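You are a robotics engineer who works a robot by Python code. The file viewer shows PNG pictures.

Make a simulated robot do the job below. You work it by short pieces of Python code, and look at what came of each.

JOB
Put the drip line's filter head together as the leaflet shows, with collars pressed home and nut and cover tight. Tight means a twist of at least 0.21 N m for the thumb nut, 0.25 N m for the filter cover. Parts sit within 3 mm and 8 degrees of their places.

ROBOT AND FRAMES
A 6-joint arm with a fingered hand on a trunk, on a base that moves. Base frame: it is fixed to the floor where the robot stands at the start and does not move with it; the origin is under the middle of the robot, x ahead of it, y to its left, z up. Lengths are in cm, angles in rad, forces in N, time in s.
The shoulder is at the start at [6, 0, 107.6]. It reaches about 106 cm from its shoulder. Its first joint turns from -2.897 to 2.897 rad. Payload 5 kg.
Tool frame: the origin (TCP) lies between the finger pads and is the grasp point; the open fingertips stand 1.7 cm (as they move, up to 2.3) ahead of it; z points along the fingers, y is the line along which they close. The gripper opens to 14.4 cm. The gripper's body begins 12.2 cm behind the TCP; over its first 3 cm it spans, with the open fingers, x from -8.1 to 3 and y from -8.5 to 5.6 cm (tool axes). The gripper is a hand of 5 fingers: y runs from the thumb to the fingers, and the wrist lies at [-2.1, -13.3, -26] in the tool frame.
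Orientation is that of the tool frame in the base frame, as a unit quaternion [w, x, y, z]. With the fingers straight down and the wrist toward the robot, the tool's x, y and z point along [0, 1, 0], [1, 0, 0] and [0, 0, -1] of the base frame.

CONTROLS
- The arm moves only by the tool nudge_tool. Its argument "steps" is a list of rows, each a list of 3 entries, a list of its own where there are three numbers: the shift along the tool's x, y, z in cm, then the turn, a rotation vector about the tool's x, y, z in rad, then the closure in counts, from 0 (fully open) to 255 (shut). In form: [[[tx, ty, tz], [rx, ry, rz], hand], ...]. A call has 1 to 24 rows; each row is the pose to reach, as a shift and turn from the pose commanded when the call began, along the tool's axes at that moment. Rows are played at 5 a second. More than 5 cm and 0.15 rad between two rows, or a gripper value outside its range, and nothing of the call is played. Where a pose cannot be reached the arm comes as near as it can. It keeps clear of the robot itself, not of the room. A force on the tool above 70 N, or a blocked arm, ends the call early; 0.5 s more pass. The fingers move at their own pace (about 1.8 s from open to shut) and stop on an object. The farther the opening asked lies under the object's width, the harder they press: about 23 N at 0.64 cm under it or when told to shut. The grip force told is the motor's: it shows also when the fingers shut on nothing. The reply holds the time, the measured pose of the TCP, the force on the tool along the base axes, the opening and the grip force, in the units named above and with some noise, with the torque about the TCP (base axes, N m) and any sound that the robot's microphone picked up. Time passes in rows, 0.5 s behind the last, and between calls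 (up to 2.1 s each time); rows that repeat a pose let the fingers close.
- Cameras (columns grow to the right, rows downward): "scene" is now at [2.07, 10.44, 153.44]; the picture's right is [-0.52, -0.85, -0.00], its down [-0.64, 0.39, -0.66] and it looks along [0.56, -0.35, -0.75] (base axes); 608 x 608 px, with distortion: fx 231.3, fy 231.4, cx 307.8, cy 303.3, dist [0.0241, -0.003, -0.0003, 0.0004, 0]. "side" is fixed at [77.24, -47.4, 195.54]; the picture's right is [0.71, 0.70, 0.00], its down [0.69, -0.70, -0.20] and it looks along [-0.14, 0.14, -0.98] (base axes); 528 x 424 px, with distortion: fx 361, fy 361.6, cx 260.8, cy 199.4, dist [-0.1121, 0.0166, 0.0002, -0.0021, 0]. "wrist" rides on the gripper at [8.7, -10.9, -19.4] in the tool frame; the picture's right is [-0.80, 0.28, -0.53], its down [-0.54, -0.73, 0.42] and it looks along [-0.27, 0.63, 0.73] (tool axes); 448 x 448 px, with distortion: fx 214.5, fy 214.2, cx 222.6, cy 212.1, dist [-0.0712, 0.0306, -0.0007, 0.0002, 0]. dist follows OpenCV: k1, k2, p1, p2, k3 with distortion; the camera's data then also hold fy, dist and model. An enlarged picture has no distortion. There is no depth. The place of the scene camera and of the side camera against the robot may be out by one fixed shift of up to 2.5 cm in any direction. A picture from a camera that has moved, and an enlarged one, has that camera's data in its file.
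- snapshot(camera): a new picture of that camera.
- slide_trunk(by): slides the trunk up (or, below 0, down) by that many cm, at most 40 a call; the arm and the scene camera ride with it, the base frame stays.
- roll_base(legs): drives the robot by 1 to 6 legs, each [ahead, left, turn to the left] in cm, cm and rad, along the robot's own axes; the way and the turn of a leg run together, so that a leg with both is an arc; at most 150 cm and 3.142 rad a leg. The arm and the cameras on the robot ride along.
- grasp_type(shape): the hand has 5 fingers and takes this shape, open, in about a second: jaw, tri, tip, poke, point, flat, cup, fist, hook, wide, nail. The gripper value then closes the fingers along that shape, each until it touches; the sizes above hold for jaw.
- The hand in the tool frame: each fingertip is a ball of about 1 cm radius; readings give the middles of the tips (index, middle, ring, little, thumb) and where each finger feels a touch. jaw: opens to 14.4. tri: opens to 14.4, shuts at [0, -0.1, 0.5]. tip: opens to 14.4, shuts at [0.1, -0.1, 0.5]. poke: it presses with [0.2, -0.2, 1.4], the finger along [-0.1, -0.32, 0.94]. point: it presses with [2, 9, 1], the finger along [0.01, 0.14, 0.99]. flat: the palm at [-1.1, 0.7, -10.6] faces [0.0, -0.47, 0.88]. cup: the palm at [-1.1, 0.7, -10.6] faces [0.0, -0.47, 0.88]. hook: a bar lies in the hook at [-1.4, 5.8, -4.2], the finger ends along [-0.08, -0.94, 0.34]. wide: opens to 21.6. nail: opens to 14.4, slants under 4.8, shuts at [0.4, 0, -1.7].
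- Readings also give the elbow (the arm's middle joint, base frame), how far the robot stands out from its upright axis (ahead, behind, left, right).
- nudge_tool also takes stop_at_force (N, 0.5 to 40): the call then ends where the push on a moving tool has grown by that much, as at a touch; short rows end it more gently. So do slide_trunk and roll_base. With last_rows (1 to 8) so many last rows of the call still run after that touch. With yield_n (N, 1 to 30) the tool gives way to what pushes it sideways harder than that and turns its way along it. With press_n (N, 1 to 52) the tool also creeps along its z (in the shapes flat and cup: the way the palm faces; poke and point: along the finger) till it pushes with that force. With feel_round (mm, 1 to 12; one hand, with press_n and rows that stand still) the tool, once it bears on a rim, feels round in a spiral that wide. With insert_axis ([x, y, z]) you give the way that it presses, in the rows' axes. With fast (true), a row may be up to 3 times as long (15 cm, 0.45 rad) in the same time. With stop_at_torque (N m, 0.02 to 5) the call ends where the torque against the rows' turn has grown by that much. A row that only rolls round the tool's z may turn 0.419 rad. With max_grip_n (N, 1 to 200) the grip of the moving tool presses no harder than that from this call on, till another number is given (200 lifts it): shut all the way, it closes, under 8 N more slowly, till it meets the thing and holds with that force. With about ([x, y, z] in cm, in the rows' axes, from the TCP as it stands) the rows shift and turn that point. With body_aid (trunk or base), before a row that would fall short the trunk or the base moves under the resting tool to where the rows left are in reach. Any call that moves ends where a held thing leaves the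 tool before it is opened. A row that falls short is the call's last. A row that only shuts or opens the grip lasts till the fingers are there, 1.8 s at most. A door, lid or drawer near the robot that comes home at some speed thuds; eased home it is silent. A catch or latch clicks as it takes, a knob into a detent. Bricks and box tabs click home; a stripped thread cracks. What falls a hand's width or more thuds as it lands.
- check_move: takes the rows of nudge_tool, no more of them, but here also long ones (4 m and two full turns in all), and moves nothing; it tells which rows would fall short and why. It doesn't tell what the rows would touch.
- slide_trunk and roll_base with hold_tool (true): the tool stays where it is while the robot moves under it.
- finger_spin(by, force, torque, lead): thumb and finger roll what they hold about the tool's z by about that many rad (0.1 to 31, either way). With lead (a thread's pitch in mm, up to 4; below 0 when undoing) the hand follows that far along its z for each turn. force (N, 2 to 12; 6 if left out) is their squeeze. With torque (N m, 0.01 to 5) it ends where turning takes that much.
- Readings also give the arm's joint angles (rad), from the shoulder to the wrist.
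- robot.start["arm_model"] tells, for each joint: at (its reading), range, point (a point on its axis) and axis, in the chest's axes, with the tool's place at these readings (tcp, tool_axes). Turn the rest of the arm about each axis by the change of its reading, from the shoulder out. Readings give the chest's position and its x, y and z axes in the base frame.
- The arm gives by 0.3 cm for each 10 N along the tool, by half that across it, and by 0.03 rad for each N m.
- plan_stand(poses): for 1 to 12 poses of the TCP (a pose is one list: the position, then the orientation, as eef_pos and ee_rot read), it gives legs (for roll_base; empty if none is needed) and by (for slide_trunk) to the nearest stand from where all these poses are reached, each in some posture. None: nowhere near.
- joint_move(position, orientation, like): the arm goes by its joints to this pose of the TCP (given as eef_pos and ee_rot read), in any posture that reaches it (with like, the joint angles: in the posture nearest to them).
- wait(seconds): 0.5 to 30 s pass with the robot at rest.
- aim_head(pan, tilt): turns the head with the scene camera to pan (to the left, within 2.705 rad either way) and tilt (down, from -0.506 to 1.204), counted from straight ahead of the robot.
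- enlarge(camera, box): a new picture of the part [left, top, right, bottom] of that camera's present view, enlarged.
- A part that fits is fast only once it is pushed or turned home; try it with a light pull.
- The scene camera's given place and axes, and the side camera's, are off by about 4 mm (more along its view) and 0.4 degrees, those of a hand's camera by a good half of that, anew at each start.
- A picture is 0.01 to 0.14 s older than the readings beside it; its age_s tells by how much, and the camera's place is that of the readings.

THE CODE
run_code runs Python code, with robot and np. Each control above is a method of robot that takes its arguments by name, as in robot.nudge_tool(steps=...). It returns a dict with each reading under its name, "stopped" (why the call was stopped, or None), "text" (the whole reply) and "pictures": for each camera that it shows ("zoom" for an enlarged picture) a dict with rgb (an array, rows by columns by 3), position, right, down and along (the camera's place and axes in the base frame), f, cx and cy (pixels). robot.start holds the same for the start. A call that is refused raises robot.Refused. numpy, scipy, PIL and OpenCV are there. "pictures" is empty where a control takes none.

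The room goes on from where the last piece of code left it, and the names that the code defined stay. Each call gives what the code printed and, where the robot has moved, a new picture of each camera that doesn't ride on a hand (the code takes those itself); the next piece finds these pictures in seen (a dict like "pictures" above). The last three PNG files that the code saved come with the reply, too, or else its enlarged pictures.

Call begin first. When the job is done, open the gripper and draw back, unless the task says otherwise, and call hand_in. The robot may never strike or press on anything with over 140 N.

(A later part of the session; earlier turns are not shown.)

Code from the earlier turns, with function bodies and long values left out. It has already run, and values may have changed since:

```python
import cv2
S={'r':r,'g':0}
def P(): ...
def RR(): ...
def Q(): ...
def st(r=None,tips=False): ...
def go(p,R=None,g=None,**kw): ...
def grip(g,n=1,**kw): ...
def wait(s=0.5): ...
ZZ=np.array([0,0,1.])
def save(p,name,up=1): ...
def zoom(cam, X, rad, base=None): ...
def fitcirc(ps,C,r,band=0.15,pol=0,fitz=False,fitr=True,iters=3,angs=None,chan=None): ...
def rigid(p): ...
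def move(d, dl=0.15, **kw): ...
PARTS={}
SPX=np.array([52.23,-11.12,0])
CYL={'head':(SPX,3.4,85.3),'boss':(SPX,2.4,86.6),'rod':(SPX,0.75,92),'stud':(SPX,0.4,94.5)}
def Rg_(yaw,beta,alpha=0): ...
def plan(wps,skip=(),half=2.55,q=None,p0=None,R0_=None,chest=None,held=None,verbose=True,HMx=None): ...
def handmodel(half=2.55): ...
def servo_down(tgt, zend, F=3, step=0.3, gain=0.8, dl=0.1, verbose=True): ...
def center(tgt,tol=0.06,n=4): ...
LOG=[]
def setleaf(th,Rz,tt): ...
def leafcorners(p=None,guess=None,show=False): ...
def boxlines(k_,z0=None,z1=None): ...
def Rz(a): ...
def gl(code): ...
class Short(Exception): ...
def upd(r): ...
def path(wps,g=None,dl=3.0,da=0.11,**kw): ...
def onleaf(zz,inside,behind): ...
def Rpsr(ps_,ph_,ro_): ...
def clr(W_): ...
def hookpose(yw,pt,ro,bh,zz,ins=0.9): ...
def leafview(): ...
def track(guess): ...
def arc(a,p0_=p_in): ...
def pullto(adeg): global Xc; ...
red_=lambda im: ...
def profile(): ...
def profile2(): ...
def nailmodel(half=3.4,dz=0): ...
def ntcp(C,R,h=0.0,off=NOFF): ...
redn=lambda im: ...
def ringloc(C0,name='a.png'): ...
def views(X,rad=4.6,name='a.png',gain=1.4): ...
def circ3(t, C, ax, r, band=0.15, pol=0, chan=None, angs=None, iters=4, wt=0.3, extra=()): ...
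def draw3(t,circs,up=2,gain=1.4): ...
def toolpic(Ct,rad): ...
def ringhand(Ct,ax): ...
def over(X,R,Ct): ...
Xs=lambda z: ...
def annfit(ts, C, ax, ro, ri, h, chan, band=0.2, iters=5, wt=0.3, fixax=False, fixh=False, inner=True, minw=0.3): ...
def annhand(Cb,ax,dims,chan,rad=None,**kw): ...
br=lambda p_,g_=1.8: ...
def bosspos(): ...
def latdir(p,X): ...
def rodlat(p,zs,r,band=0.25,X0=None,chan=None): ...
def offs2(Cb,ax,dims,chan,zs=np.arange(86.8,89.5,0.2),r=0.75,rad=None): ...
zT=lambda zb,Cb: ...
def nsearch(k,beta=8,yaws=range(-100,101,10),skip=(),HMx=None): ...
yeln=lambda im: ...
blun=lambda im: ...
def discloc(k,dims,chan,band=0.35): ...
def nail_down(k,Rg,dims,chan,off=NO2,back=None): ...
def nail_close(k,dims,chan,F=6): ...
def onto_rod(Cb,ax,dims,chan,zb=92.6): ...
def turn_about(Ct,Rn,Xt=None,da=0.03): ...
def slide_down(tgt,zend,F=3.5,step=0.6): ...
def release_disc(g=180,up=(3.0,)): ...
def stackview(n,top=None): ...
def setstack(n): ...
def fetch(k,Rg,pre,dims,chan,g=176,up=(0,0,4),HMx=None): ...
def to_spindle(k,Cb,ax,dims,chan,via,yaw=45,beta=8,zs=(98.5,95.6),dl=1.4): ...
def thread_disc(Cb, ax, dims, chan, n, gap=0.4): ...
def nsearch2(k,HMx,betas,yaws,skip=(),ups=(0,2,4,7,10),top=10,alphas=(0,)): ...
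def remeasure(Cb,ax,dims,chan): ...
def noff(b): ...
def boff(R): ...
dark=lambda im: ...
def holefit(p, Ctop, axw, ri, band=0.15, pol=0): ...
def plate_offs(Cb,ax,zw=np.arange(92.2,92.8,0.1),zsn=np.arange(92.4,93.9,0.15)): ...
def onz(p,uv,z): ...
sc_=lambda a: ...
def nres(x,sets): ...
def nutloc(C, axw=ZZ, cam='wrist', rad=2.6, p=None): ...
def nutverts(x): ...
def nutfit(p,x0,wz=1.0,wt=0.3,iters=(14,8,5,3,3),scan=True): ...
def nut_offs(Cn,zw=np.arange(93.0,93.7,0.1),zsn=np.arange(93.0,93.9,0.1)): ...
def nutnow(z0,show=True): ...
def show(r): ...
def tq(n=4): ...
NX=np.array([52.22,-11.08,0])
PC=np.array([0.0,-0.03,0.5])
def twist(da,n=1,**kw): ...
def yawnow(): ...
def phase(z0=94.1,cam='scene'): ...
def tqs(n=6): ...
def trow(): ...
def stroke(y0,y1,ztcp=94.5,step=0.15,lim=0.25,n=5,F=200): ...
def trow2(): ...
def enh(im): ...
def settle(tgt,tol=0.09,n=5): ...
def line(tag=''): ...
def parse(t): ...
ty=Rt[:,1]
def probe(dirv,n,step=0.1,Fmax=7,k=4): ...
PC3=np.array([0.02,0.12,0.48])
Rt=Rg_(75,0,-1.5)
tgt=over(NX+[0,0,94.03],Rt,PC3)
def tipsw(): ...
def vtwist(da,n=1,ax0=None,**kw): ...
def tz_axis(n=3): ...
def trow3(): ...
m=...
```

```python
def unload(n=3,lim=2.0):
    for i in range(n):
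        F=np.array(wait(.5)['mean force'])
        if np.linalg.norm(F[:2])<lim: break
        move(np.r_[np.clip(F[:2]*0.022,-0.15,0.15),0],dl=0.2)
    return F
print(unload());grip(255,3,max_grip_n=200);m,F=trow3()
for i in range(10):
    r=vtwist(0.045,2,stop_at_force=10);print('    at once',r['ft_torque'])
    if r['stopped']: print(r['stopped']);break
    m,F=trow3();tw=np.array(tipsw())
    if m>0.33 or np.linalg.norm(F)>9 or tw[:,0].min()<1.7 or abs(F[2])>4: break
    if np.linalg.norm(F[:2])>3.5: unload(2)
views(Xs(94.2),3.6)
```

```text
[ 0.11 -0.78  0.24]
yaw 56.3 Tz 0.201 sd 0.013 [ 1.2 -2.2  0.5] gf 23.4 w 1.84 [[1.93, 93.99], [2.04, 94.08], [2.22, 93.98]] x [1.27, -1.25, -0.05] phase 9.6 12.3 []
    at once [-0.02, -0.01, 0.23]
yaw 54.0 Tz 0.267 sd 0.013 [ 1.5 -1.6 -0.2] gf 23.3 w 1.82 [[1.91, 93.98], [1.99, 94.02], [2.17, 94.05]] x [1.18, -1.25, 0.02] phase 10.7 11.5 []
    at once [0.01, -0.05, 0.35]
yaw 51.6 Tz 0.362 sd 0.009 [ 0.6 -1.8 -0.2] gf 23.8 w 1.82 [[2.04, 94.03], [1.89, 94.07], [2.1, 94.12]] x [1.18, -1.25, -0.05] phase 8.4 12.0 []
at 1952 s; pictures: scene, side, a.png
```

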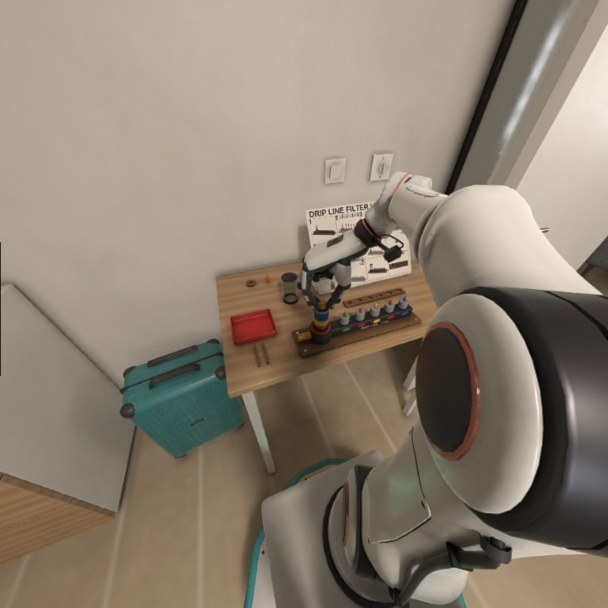

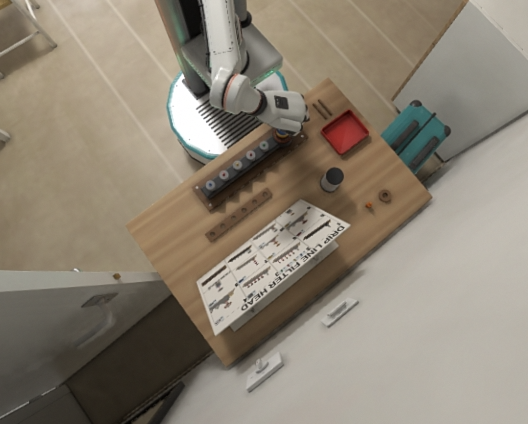

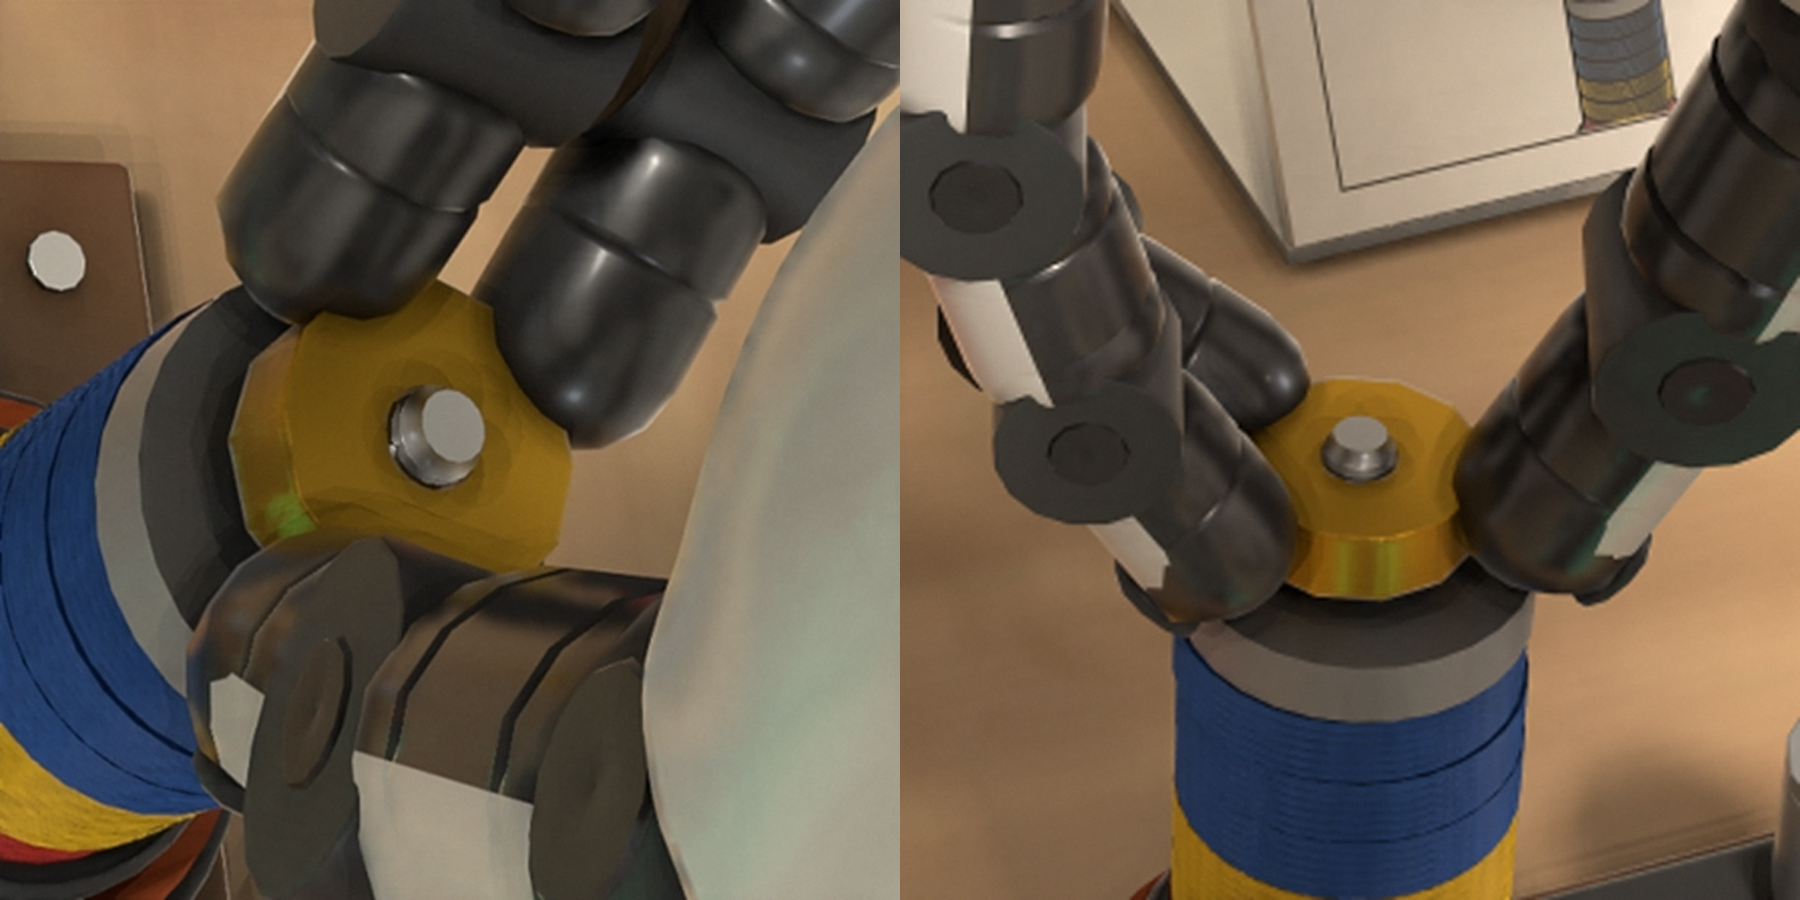

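```python
grip(180,4);wait(.5);st();print(phase(),phase(cam='wrist'))
r=move([0,0,3.5],dl=0.5,stop_at_force=3);Rv=Rg_(45,0,0);go(over(NX+[0,0,102],Rv,PC),Rv,dl=1,da=0.1);wait(.5)
print([(parse(t).get('time'),l) for t in LOG for l in t.split('\n') if 'heard' in l])
o=nutnow(94.05,show=False)
pc=zoom('scene',PARTS['cover']+[0,0,5],6);pw=zoom('wrist',PARTS['cover']+[0,0,5],7);pb=zoom('scene',Xs(89),6.5)
save(np.hstack([cv2.resize(np.clip(i_['rgb']*1.4,0,255).astype(np.uint8),(660,660)) for i_ in (pb,pc,pw)]),'a.png')
```

```text
t 1954.2 p [51.89, -11.0, 94.54] q [0.003, 0.334, 0.942, 0.013] F [0.11, -0.03, 0.04] T [-0.01, 0.02, -0.01] w 4.39 gf 0.1 stop None
    {'stops so far': '1, the hardest at 85 N'}
(np.float64(12.6), (63, 110)) (np.float64(12.6), (87, 128))
[('695.7', 'heard: snap'), ('832.1', 'heard: snap')]
wrist nut top [ 52.314 -11.076  94.127] z on axis 94.304 tilt [ 0.064 -0.023] phase 12.9 (85, 132) plate [ 52.297 -11.096] (0.019, 56, 0.71)
scene nut top [ 52.447 -11.27   93.871] z on axis 94.091 tilt [ 0.034 -0.009] phase 10.5 (68, 108) plate [ 52.23  -11.195] (0.025, 54, 0.69)
at 1958 s; pictures: scene, side, a.png
```

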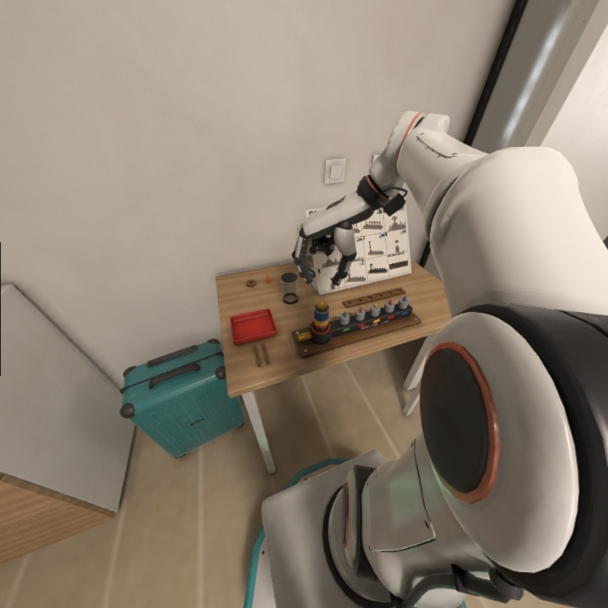

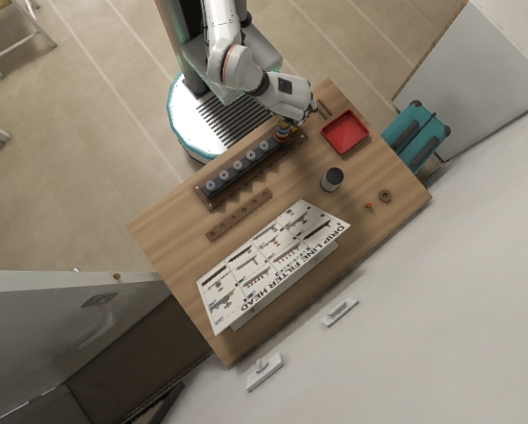

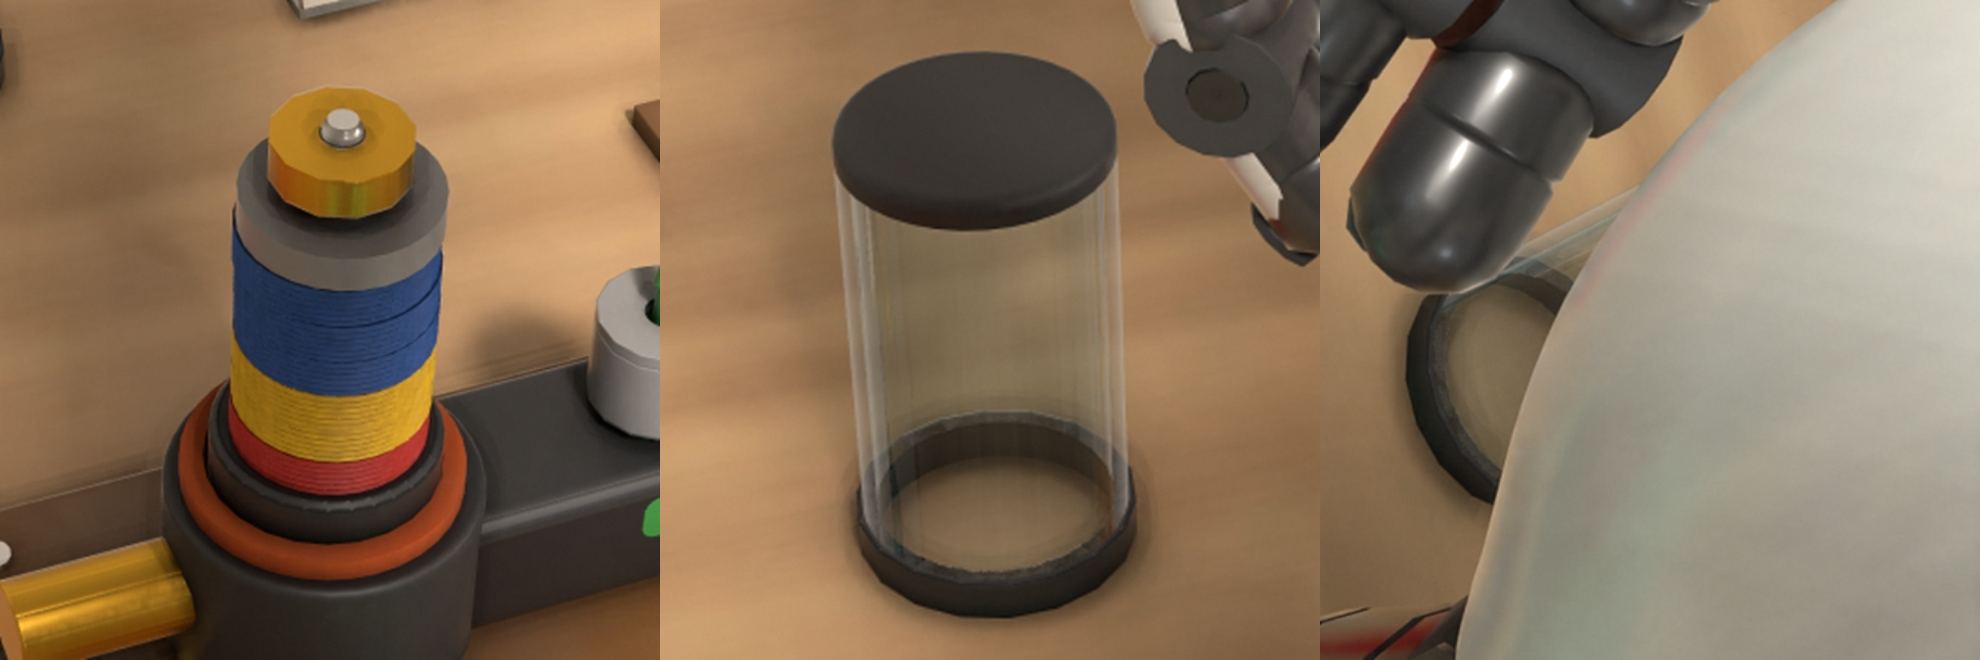

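```python
def trimodel(half):
    H_,ni,nt=handmodel(half);a=H_[:ni].copy();b=a.copy();a[:,0]+=1.2*np.clip((a[:,2]+10)/10,0,1);b[:,0]-=1.3+np.clip(-b[:,2]/10,0,1)*1.0
    return np.vstack([a,b,H_[ni:]])
CYL['stack']=(SPX,2.05,92.65);CYL['nutP']=(SPX,1.4,94.1)
HT=trimodel(4.9);Cc=np.array([73.74,-11.0,88.2])
for y in (-20,0,20,45,60):
    R_=Rg_(y,0,0);t_=over(Cc,R_,PC);print('yaw',y)
    plan([(np.array([66,-9,102.]),R_),(t_+[0,0,8],R_),(t_,R_),(t_+[0,0,16.5],R_),(over(Xs(104.5),Rg_(45,0,0),PC),Rg_(45,0,0))],HMx=HT,skip=('cover',))
```

```text
yaw -20
0 ok  err 0.0 step 0.14 J6 1.11 marg 0.83 hand [('stud', 6.3), ('nutP', 6.6), ('stack', 8.0)] arm [('table', 24.4), ('stud', 26.9)] [ 0.06 -0.11  1.65 -0.42  1.12 -0.1 ]
1 ok  err 0.0 step 0.05 J6 0.99 marg 0.93 hand [('leaflet', 7.2), ('nutP', 10.5), ('stack', 10.9)] arm [('stud', 22.6), ('nutP', 22.7)] [ 0.07  0.11  1.54 -0.39  0.99 -0.06]
2 ok  err 0.0 step 0.06 J6 0.77 marg 0.85 hand [('leaflet', 3.8), ('tray', 8.1), ('orange', 8.8)] arm [('stud', 15.0), ('nutP', 15.1)] [ 0.07  0.13  1.71 -0.35  0.77  0.04]
3 ok  err 0.0 step 0.06 J6 0.82 marg 0.89 hand [('leaflet', 4.5), ('tray', 9.4), ('orange', 9.7)] arm [('stud', 16.8), ('nutP', 16.8)] [ 0.07  0.14  1.3  -0.45  1.25 -0.17]
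4 ok  err 0.0 step 0.13 J6 1.22 marg 0.95 hand [('stud', 9.2), ('nutP', 9.5), ('leaflet', 10.1)] arm [('table', 24.4), ('plateB', 27.8)] [ 0.5  -0.14  1.61  0.03  1.89 -1.99]
yaw 0
0 ok  err 0.0 step 0.14 J6 1.15 marg 0.87 hand [('stud', 6.4), ('nutP', 6.7), ('stack', 8.1)] arm [('table', 24.4), ('stud', 26.7)] [ 0.17 -0.08  1.62 -0.1   1.15 -0.67]
1 ok  err 0.0 step 0.05 J6 1.03 marg 0.96 hand [('leaflet', 6.0), ('nutP', 10.0), ('stack', 10.4)] arm [('stud', 22.5), ('nutP', 22.7)] [ 0.16  0.14  1.51 -0.05  1.03 -0.65]
2 ok  err 0.0 step 0.06 J6 0.81 marg 0.89 hand [('leaflet', 3.6), ('orange', 8.4), ('table', 8.8)] arm [('stud', 15.0), ('nutP', 15.0)] [ 0.16  0.16  1.68  0.06  0.81 -0.65]
3 ok  err 0.0 step 0.06 J6 0.86 marg 0.92 hand [('leaflet', 4.0), ('orange', 9.3), ('tray', 10.6)] arm [('stud', 16.7), ('nutP', 16.7)] [ 0.16  0.17  1.26 -0.16  1.29 -0.68]
4 ok  err 0.0 step 0.12 J6 1.30 marg 0.95 hand [('stud', 9.3), ('nutP', 9.5), ('stack', 10.9)] arm [('table', 24.4), ('plateB', 27.8)] [ 0.5  -0.14  1.61  0.03  1.89 -1.99]
yaw 20
0 ok  err 0.0 step 0.11 J6 1.34 marg 0.89 hand [('stud', 6.5), ('nutP', 6.7), ('stack', 8.1)] arm [('table', 24.4), ('stud', 27.0)] [ 0.25  0.01  1.54  0.08  1.34 -1.2 ]
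1 ok  err 0.0 step 0.05 J6 1.23 marg 1.05 hand [('leaflet', 6.2), ('nutP', 10.1), ('stack', 10.5)] arm [('leaflet', 22.1), ('stud', 22.5)] [ 0.23  0.23  1.4   0.13  1.23 -1.19]
2 ok  err 0.0 step 0.05 J6 1.03 marg 0.99 hand [('leaflet', 4.8), ('orange', 8.5), ('table', 8.8)] arm [('nutP', 16.2), ('stud', 16.2)] [ 0.23  0.24  1.58  0.26  1.03 -1.24]
3 ok  err 0.0 step 0.07 J6 1.07 marg 1.02 hand [('leaflet', 5.0), ('orange', 9.4), ('table', 10.7)] arm [('stud', 17.8), ('nutP', 17.9)] [ 0.23  0.27  1.14 -0.    1.48 -1.17]
4 ok  err 0.0 step 0.08 J6 1.49 marg 0.95 hand [('stud', 9.4), ('nutP', 9.5), ('leaflet', 10.5)] arm [('table', 24.4), ('stack', 27.2)] [ 0.5  -0.14  1.61  0.03  1.89 -1.99]
yaw 45
0 ok  err 0.0 step 0.06 J6 1.69 marg 0.92 hand [('stud', 6.7), ('nutP', 6.8), ('stack', 8.2)] arm [('table', 24.4), ('stud', 27.0)] [ 0.3   0.16  1.35  0.1   1.69 -1.76]
1 ok  err 0.0 step 0.05 J6 1.61 marg 1.14 hand [('leaflet', 7.7), ('nutP', 11.2), ('stack', 11.5)] arm [('leaflet', 18.5), ('gus1', 20.0)] [ 0.28  0.39  1.17  0.13  1.61 -1.74]
2 ok  err 0.0 step 0.06 J6 1.41 marg 1.20 hand [('leaflet', 5.7), ('tray', 8.4), ('orange', 8.7)] arm [('gus1', 13.7), ('leaflet', 14.2)] [ 0.28  0.39  1.37  0.25  1.41 -1.78]
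3 ok  err 0.0 step 0.08 J6 1.45 marg 0.82 hand [('leaflet', 6.3), ('tray', 9.5), ('orange', 9.5)] arm [('gus1', 15.0), ('leaflet', 15.1)] [ 0.28  0.46  0.86 -0.01  1.88 -1.72]
4 ok  err 0.0 step 0.11 J6 1.81 marg 0.93 hand [('stud', 9.5), ('nutP', 9.6), ('stack', 10.9)] arm [('table', 23.4), ('stack', 23.7)] [ 0.5  -0.14  1.61  0.03  1.89 -1.99]
yaw 60
0 ok  err 0.0 step 0.09 J6 1.82 marg 0.93 hand [('stud', 6.8), ('nutP', 6.9), ('stack', 8.2)] arm [('table', 24.3), ('leaflet', 25.4)] [ 0.31  0.27  1.21  0.02  1.93 -2.08]
1 ok  err 0.0 step 0.05 J6 1.89 marg 0.93 hand [('leaflet', 8.5), ('nutP', 12.2), ('stack', 12.4)] arm [('leaflet', 16.0), ('gus1', 18.3)] [ 0.28  0.52  0.99  0.04  1.89 -2.05]
2 ok  err 0.0 step 0.06 J6 1.67 marg 0.93 hand [('leaflet', 5.4), ('tray', 7.4), ('foot', 8.4)] arm [('leaflet', 11.4), ('gus1', 11.4)] [ 0.28  0.5   1.21  0.15  1.67 -2.07]
3 ok  err 0.0 step 0.13 J6 1.71 marg 0.53 hand [('leaflet', 6.1), ('tray', 8.7), ('foot', 9.9)] arm [('leaflet', 12.3), ('gus1', 12.9)] [ 0.28  0.65  0.56 -0.14  2.24 -2.07]
4 ok  err 0.0 step 0.20 J6 1.89 marg 0.73 hand [('stud', 9.5), ('nutP', 9.6), ('stack', 10.9)] arm [('nutP', 20.0), ('stack', 20.3)] [ 0.5  -0.14  1.61  0.03  1.89 -1.99]
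at 1958 s; pictures: none, as the robot has not moved
```

```python
Rg=Rg_(45,0,0);t_=over(Cc,Rg,PC)
path([(np.array([66,-9,102.]),Rg),(t_+[0,0,7],Rg)],g=115,dl=2);wait(.5);st(tips=True)
def ringfit(ps,C,r,which,band=0.3,pol=1,fitz=False,fitr=False,span=80,axw=ZZ):
    # which: 'near' or 'far' silhouette arc of a dark ring
    def angs(p):
        v=np.array(p['position'])-C;a0=np.degrees(np.arctan2(v[1],v[0]))+(0 if which=='near' else 180);return a0+np.arange(-span,span+1,4)
    return fitcirc(ps,C,r,band=band,pol=pol,fitz=fitz,fitr=fitr,angs=angs,iters=4)
X0=PARTS['cover']+[0,0,5];pw=rigid(zoom('wrist',X0,6.5));pb=zoom('scene',X0,6)
out={}
for nm,ps in (('wrist',[pw]),('scene',[pb])):
    out[nm]=(ringfit(ps,np.r_[Cc[:2],80.02],2.88,'near',fitr=True),ringfit(ps,np.r_[Cc[:2],89.6],2.75,'far',fitr=True));print(nm,out[nm])
save(np.hstack([cv2.resize(draw3(p_,[(o_[0],ZZ,o_[1]) for o_ in out[nm]],gain=1.5),(950,950)) for nm,p_ in (('wrist',pw),('scene',pb))]),'a.png')
```

```text
t 1962.0 p [73.61, -11.08, 95.64] q [0.001, 0.383, 0.924, 0.0] F [-0.25, 0.07, 0.53] T [0.03, 0.0, -0.01] w 7.73 gf 0.1 stop None
    {'stops so far': '1, the hardest at 85 N'}
    tips [[1.13, 4.99, 0.52], [-1.16, 5.01, 0.46], [-3.59, -0.98, -7.92], [-5.19, -1.12, -8.89], [0.06, -5.13, 0.35]] J [0.281, 0.382, 0.0, 1.216, 0.15, 1.576, -1.747]
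wrist ((array([ 73.729, -11.03 ,  80.02 ]), np.float64(2.837396013724611), 0.01304211926775789), (array([ 73.887, -10.994,  89.6  ]), np.float64(2.729412158735556), 0.005264687319752159))
scene ((array([ 73.77 , -10.915,  80.02 ]), np.float64(2.841578282856739), 0.013724107612353986), (array([ 74.305, -11.144,  89.6  ]), np.float64(2.6699243346790396), 0.007559790689424695))
at 1962 s; pictures: scene, side, a.png
```

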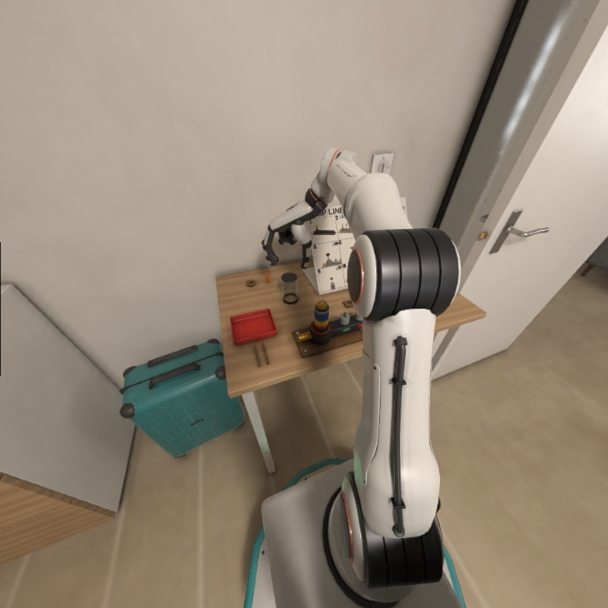

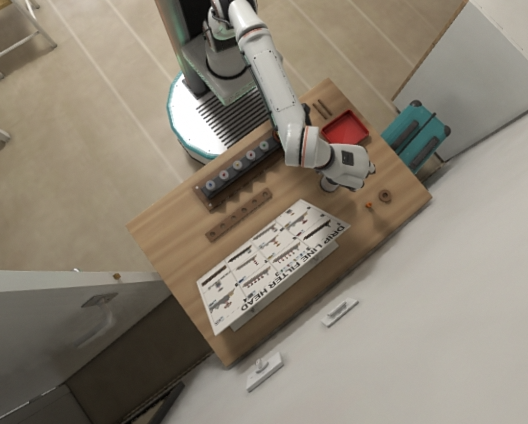

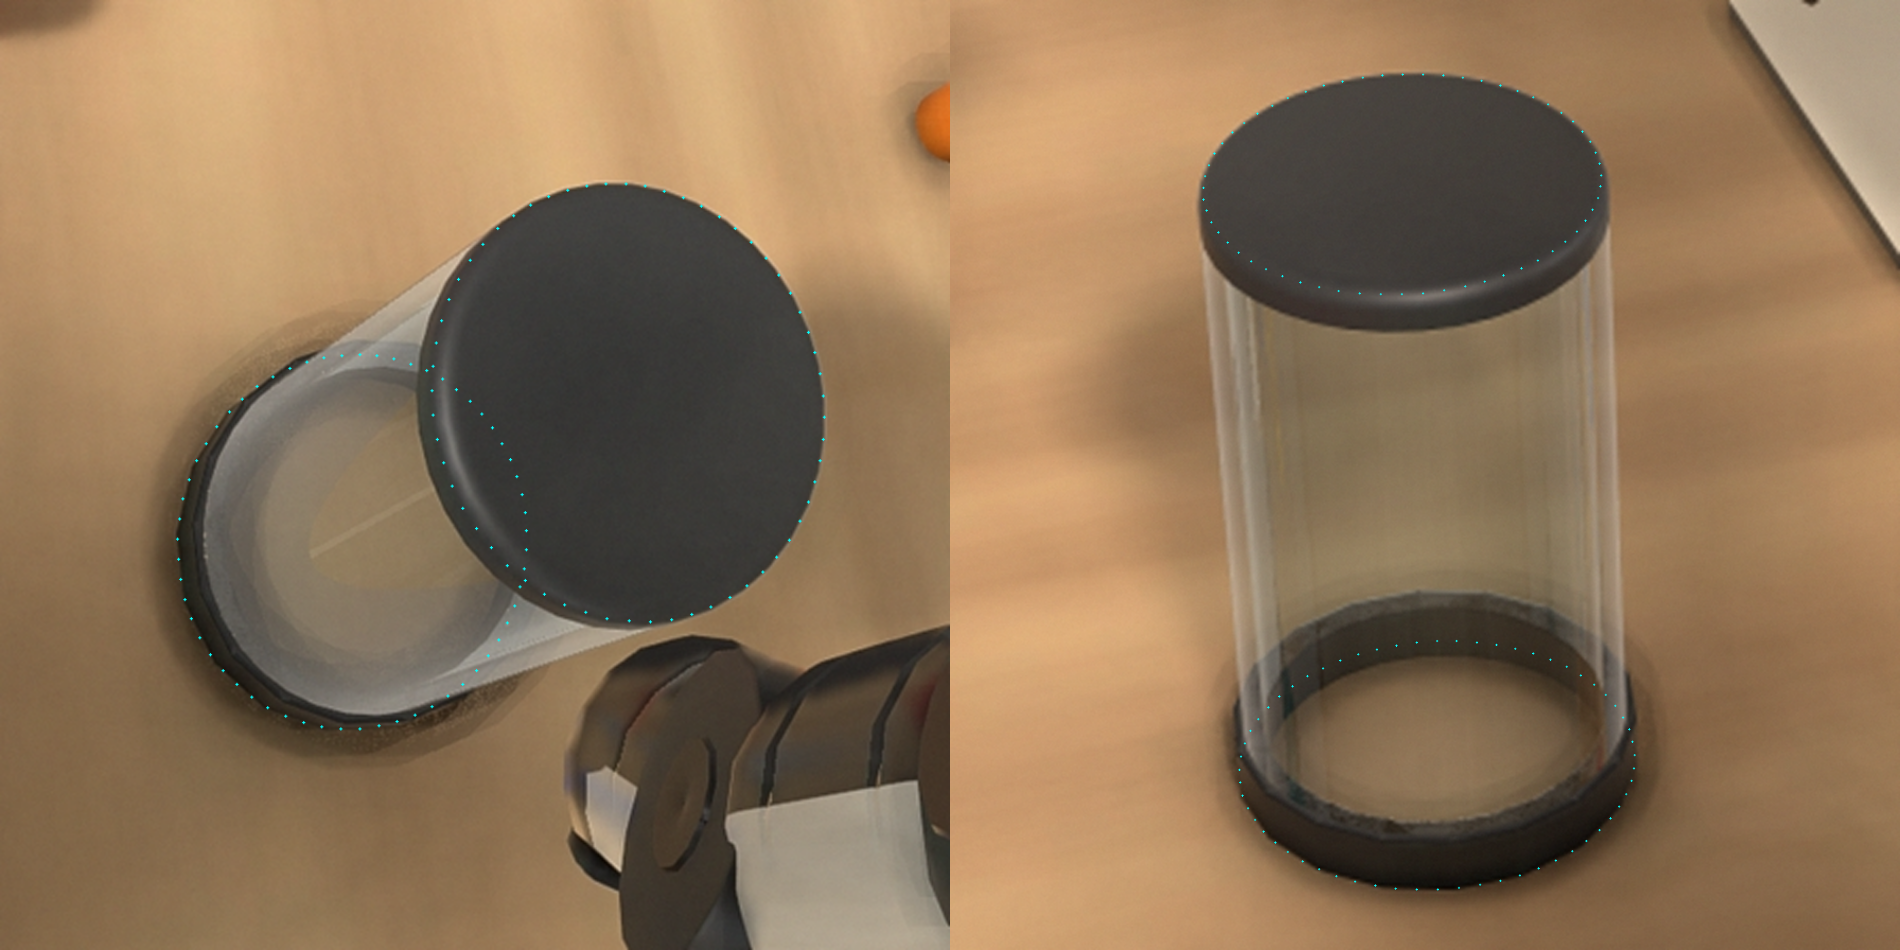

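```python
Cc=np.array([73.75,-11.01,88.45]);PCc=np.array([0.02,0.1,0.48]);t_=over(Cc,Rg,PCc)
s_=servo_down(t_,t_[2],F=2.5,step=1.5,dl=0.4,verbose=False);print(s_,settle(t_,0.08));wait(.5)
grip(140,2);line()
grip(255,5,max_grip_n=5);wait(.5);line();grip(255,3,max_grip_n=11);wait(.5);line()
Bc=RR().T@(np.r_[Cc[:2],80.02]-P());axc=RR().T@ZZ;print('bottom in tool',Bc,axc)
move([0,0,2],dl=0.3);wait(1);line()
X0=P()+RR()@(Bc+5*axc);pw=rigid(zoom('wrist',X0,6.5));pb=zoom('scene',X0,6)
cs=[(P()+RR()@Bc,RR()@axc,2.84),(P()+RR()@(Bc+9.85*axc),RR()@axc,2.7)]
save(np.hstack([cv2.resize(draw3(p_,cs,gain=1.5),(950,950)) for p_ in (pw,pb)]),'a.png')
```

```text
None [ 0.007 -0.015 -0.07 ]
 P [ 73.7  -11.1   88.87] F [-0.1, -0.3, -0.6] [-0.15, 0.17, 0.03] T [0.01, -0.01, -0.01] w 6.33 0.0 
    tips [[1.21, 4.13, 0.62], [-1.23, 4.18, 0.62], [-0.09, -4.39, 0.41]] touch []
 P [ 73.7  -11.11  88.85] F [0.3, 0.7, -0.9] [-0.18, 0.09, -0.31] T [0.02, -0.03, 0.0] w 4.81 4.7 
    tips [[1.23, 3.32, 0.56], [-1.22, 3.19, 0.52], [0.05, -3.69, 0.45]] touch [[1.04, 2.51, 0.56], [-0.91, 2.45, 0.51], [0.22, -2.81, 0.46]]
 P [ 73.7  -11.1   88.86] F [-0.5, -0.5, -0.1] [-0.34, 0.24, -0.06] T [0.0, -0.01, 0.0] w 4.51 10.9 
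    tips [[1.23, 3.32, 0.56], [-1.15, 3.24, 0.53], [0.14, -3.63, 0.44]] touch [[1.18, 2.47, 0.66], [-0.87, 2.48, 0.59], [0.18, -2.74, 0.39]]
bottom in tool [0.045 0.092 8.84 ] [-0.002  0.001 -1.   ]
 P [ 73.85 -11.15  90.91] F [-0.1, 0.4, -0.3] [-0.09, 0.08, -0.54] T [0.01, -0.02, 0.02] w 4.51 11.2 
    tips [[1.23, 3.32, 0.56], [-1.15, 3.24, 0.53], [0.14, -3.63, 0.44]] touch [[1.04, 2.53, 0.58], [-0.88, 2.49, 0.56], [0.22, -2.73, 0.36]]
at 1977 s; pictures: scene, side, a.png
```

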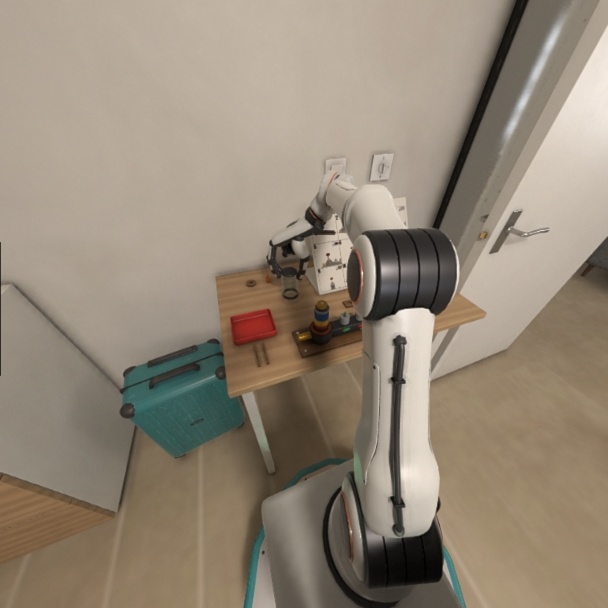

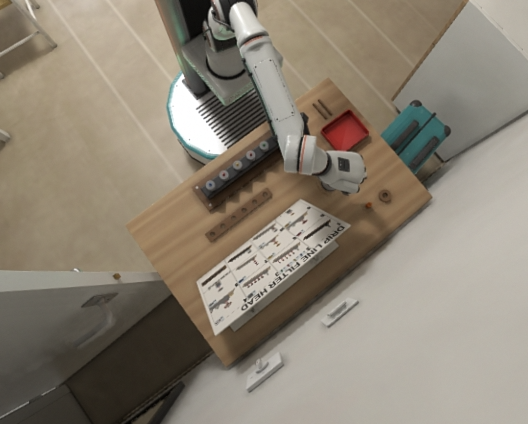

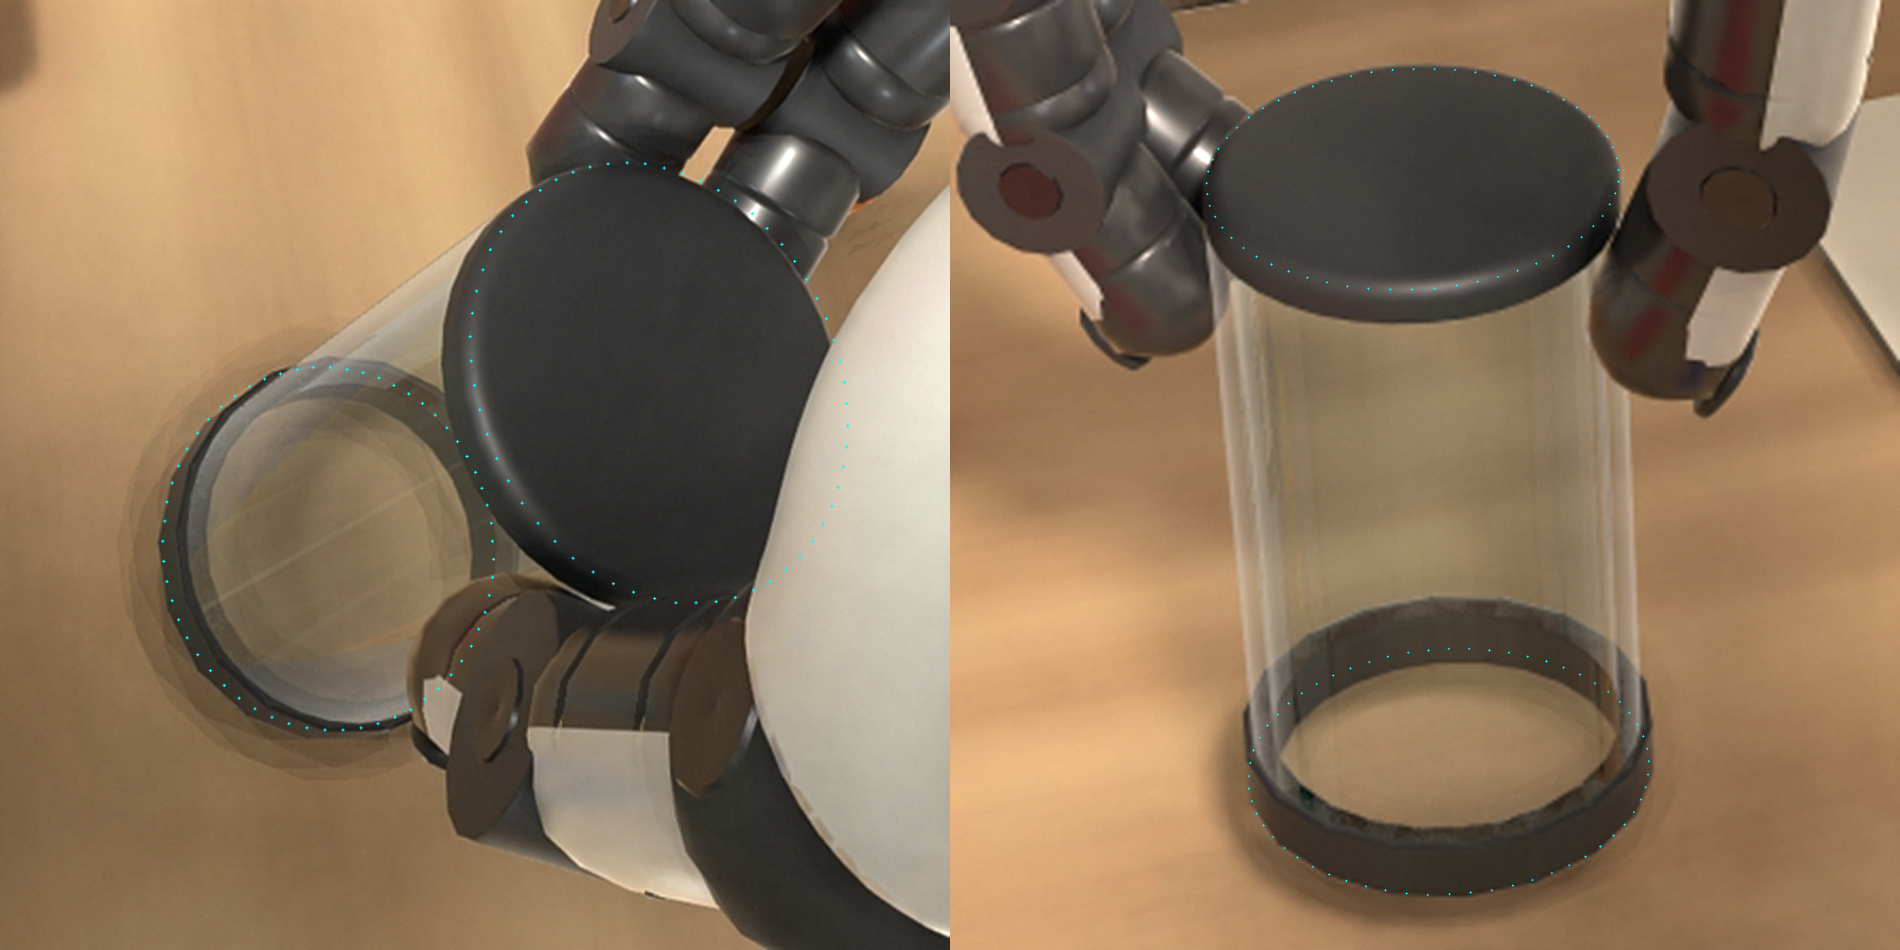

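```python
CYL.pop('cover',None);HC=np.vstack([trimodel(3.6),[np.r_[Bc+axc*h,2.85] for h in (2.85,5,7)]])
wp=[(over(np.r_[Cc[:2],96.8],Rg,Bc),Rg),(over(Xs(96.8),Rg,Bc),Rg),(over(Xs(95.4),Rg,Bc),Rg)]
if plan(wp,HMx=HC,skip=('table',)):
    path(wp[:2],dl=1.6);r=path(wp[2:],dl=0.5,stop_at_force=3);wait(1);line()
def cover_offs(Bc,axc,ref=True,rad=6.5):
    Bw=P()+RR()@Bc;aw=RR()@axc;A=[];b=[];ims=[];out={}
    for cam in ('wrist','scene'):
        p=zoom(cam,Bw+[0,0,0.5],rad);p=rigid(p) if cam=='wrist' else p;l=latdir(p,SPX)
        Cb_,rb,eb=ringfit([p],Bw,2.85,'near',band=0.25,span=85)
        Ch_,rh,eh=ringfit([p],Xs(85.15),3.25,'near',band=0.2,span=85,pol=0)
        mh,hw,sd,_=rodlat(p,np.arange(86.7,89.0,0.2),1.98,band=0.2)
        print(' ',cam,'ring',Cb_,round(eb,3),'lat %.3f'%((Cb_-SPX)@l),'| discs lat %.3f hw %.3f sd %.3f'%(mh,hw,sd),'dir',l[:2].round(2))
        out[cam]=(Cb_,mh,l,p);A.append(l[:2]);b.append((Cb_-SPX)@l-mh)
        ims.append(cv2.resize(draw3(p,[(Cb_,ZZ,2.85),(Xs(87.35)+mh*l,ZZ,hw),(Xs(86.45),ZZ,2.33)],gain=1.5),(950,950)))
    S['im']=np.hstack(ims);S['co']=out;d=np.linalg.solve(np.array(A),np.array(b));print('  offset',d,'by hand',(Bw-SPX)[:2]);return d
d=cover_offs(Bc,axc,rad=9);save(S['im'],'a.png')
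```

```text
0 ok  err 0.0 step 0.09 J6 1.51 marg 0.81 hand [('leaflet', 6.5), ('tray', 7.7), ('foot', 9.0)] arm [('leaflet', 16.2), ('gus1', 16.7)] [ 0.28  0.47  0.84 -0.01  1.9  -1.73]
1 ok  err 0.0 step 0.11 J6 1.83 marg 0.92 hand [('stud', 2.3), ('nutP', 2.7), ('stack', 4.1)] arm [('table', 23.4), ('stack', 23.7)] [ 0.51 -0.14  1.59  0.02  1.91 -2.  ]
2 ok  err 0.0 step 0.04 J6 1.87 marg 0.93 hand [('stud', 0.9), ('nutP', 1.3), ('stack', 2.7)] arm [('table', 24.4), ('plateB', 27.8)] [ 0.51 -0.14  1.64  0.04  1.87 -2.  ]
 P [ 52.12 -11.25 104.23] F [-0.6, -0.2, -0.8] [0.15, -0.01, -0.63] T [-0.01, -0.01, 0.02] w 4.53 11.2 
    tips [[1.13, 3.16, 0.65], [-1.15, 3.24, 0.53], [0.14, -3.63, 0.44]] touch [[1.07, 2.51, 0.63], [-0.98, 2.48, 0.53], [0.21, -2.79, 0.48]]
  wrist ring [ 52.092 -11.218  95.39 ] 0.024 lat -0.081 | discs lat 0.056 hw 2.056 sd 0.013 dir [-0.12  0.99]
  scene ring [ 52.014 -11.172  95.39 ] 0.012 lat -0.158 | discs lat -0.060 hw 1.984 sd 0.007 dir [0.53 0.85]
  offset [ 0.03  -0.134] by hand [-0.067 -0.056]
at 1985 s; pictures: scene, side, a.png
```

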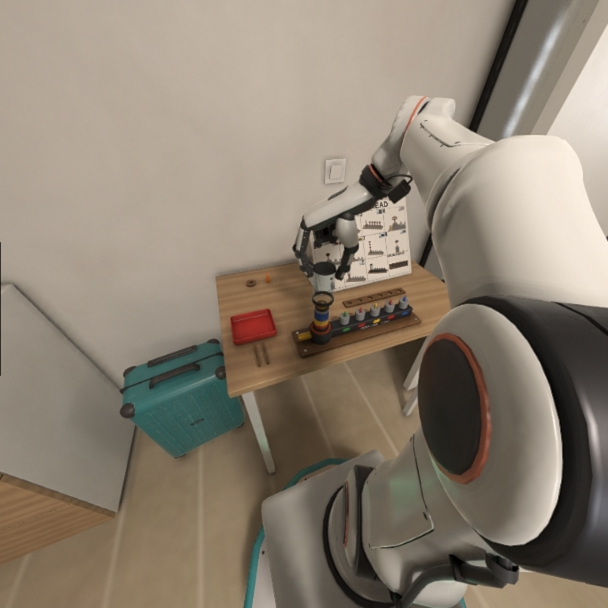

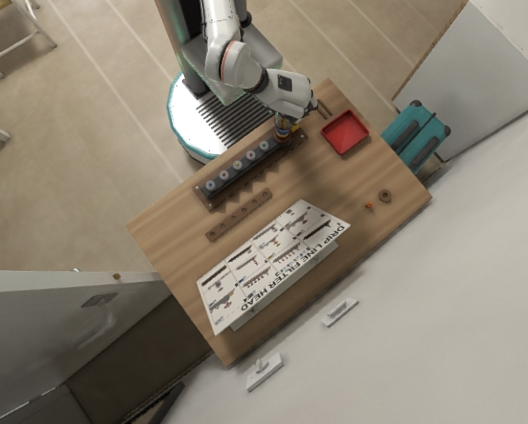

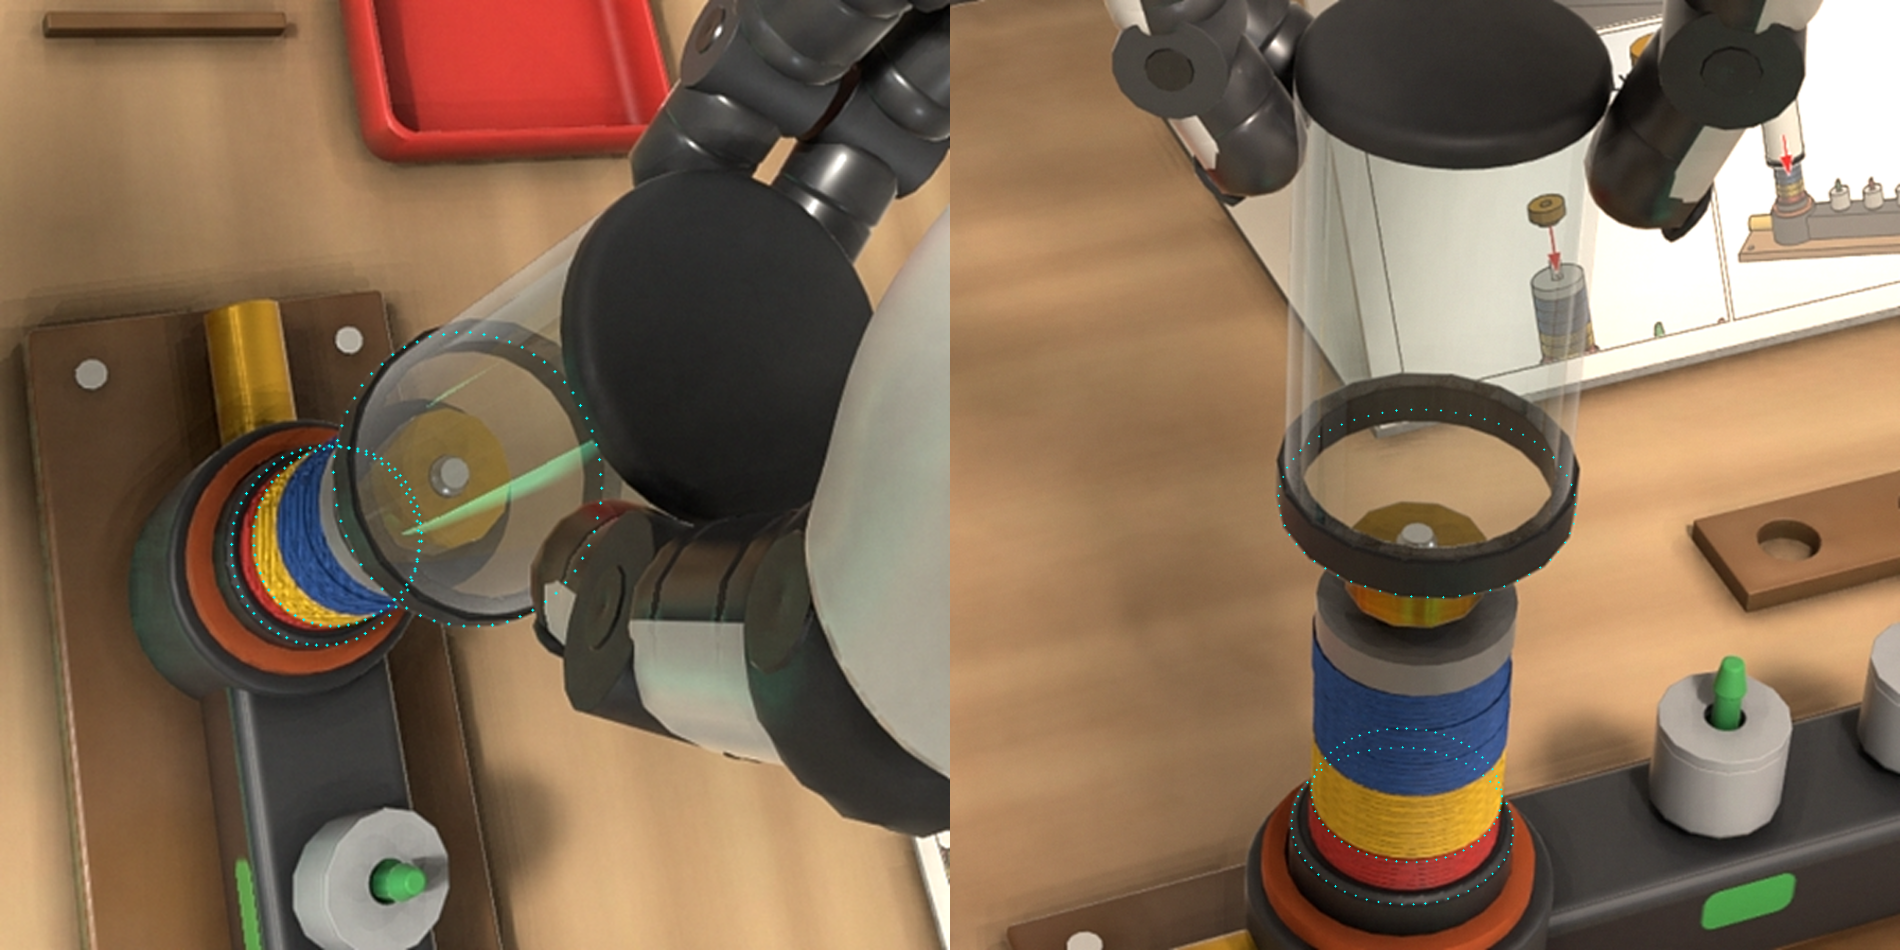

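```python
tgt=np.r_[P()[:2]+[0.09,0.14],0];center(tgt,tol=0.06)
s_=servo_down(tgt,zT(87.05,Bc),F=2.5,step=1.0,dl=0.3);center(tgt,tol=0.06);wait(.5);line()
Bw=P()+RR()@Bc;ims=[]
for cam in ('wrist','scene'):
    p=zoom(cam,Xs(86.5),4.2);p=rigid(p) if cam=='wrist' else p;l=latdir(p,SPX)
    Cb_,rb,eb=ringfit([p],Bw,2.85,'near',band=0.2,span=85,pol=0)
    print(cam,Cb_,eb,'lat %.3f'%((Cb_-SPX)@l),l[:2].round(2),'head',rodlat(p,np.arange(84.0,84.9,0.15),3.25,band=0.2)[:3])
    ims.append(cv2.resize(draw3(p,[(Cb_,ZZ,2.85),(Xs(85.15),ZZ,3.25),(Xs(86.45),ZZ,2.33)],gain=1.7),(950,950)))
save(np.hstack(ims),'a.png');print(Bw)
```

```text
z 103.25 xy [-0.15 -0.14] F [0.3, 0.0, -1.5] 
   z 102.20 xy [0.06 0.08] F [0.4, 0.0, -0.8] 
   z 101.10 xy [-0.08  0.02] F [0.3, 0.2, -1.2] 
   z 100.25 xy [ 0.26 -0.02] F [-0.3, -0.6, -0.8] 
   z 99.17 xy [-0.34 -0.05] F [0.4, 0.3, -1.0] 
   z 98.30 xy [ 0.15 -0.01] F [-0.2, -0.3, -0.5] 
   z 97.21 xy [ 0.07 -0.02] F [0.7, 0.1, -1.4] 
   z 96.24 xy [-0.09  0.06] F [0.4, 0.0, -0.6] 
   z 95.69 xy [-0.1  0. ] F [-0.2, -0.2, -0.7] 
 P [ 52.22 -11.17  95.9 ] F [0.4, 0.7, -0.6] [-0.11, -0.08, -0.38] T [0.0, -0.01, -0.03] w 4.63 11.3 
    tips [[1.23, 3.34, 0.55], [-1.16, 3.19, 0.62], [0.04, -3.56, 0.45]] touch [[1.09, 2.49, 0.55], [-0.96, 2.52, 0.53], [0.23, -2.68, 0.4]]
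wrist [ 52.064 -11.121  87.06 ] 0.018347641902430656 lat 0.018 [-0.11  0.99] head (np.float64(-0.1060000000000001), np.float64(3.1959999999999997), np.float64(0.0020000000000000018))
scene [ 52.005 -11.115  87.06 ] 0.012503229216832557 lat -0.115 [0.53 0.85] head (np.float64(-0.020000000000000018), np.float64(3.2800000000000002), np.float64(0.0037712361663282566))
[ 52.263 -11.096  87.06 ]
at 1999 s; pictures: scene, side, a.png
```

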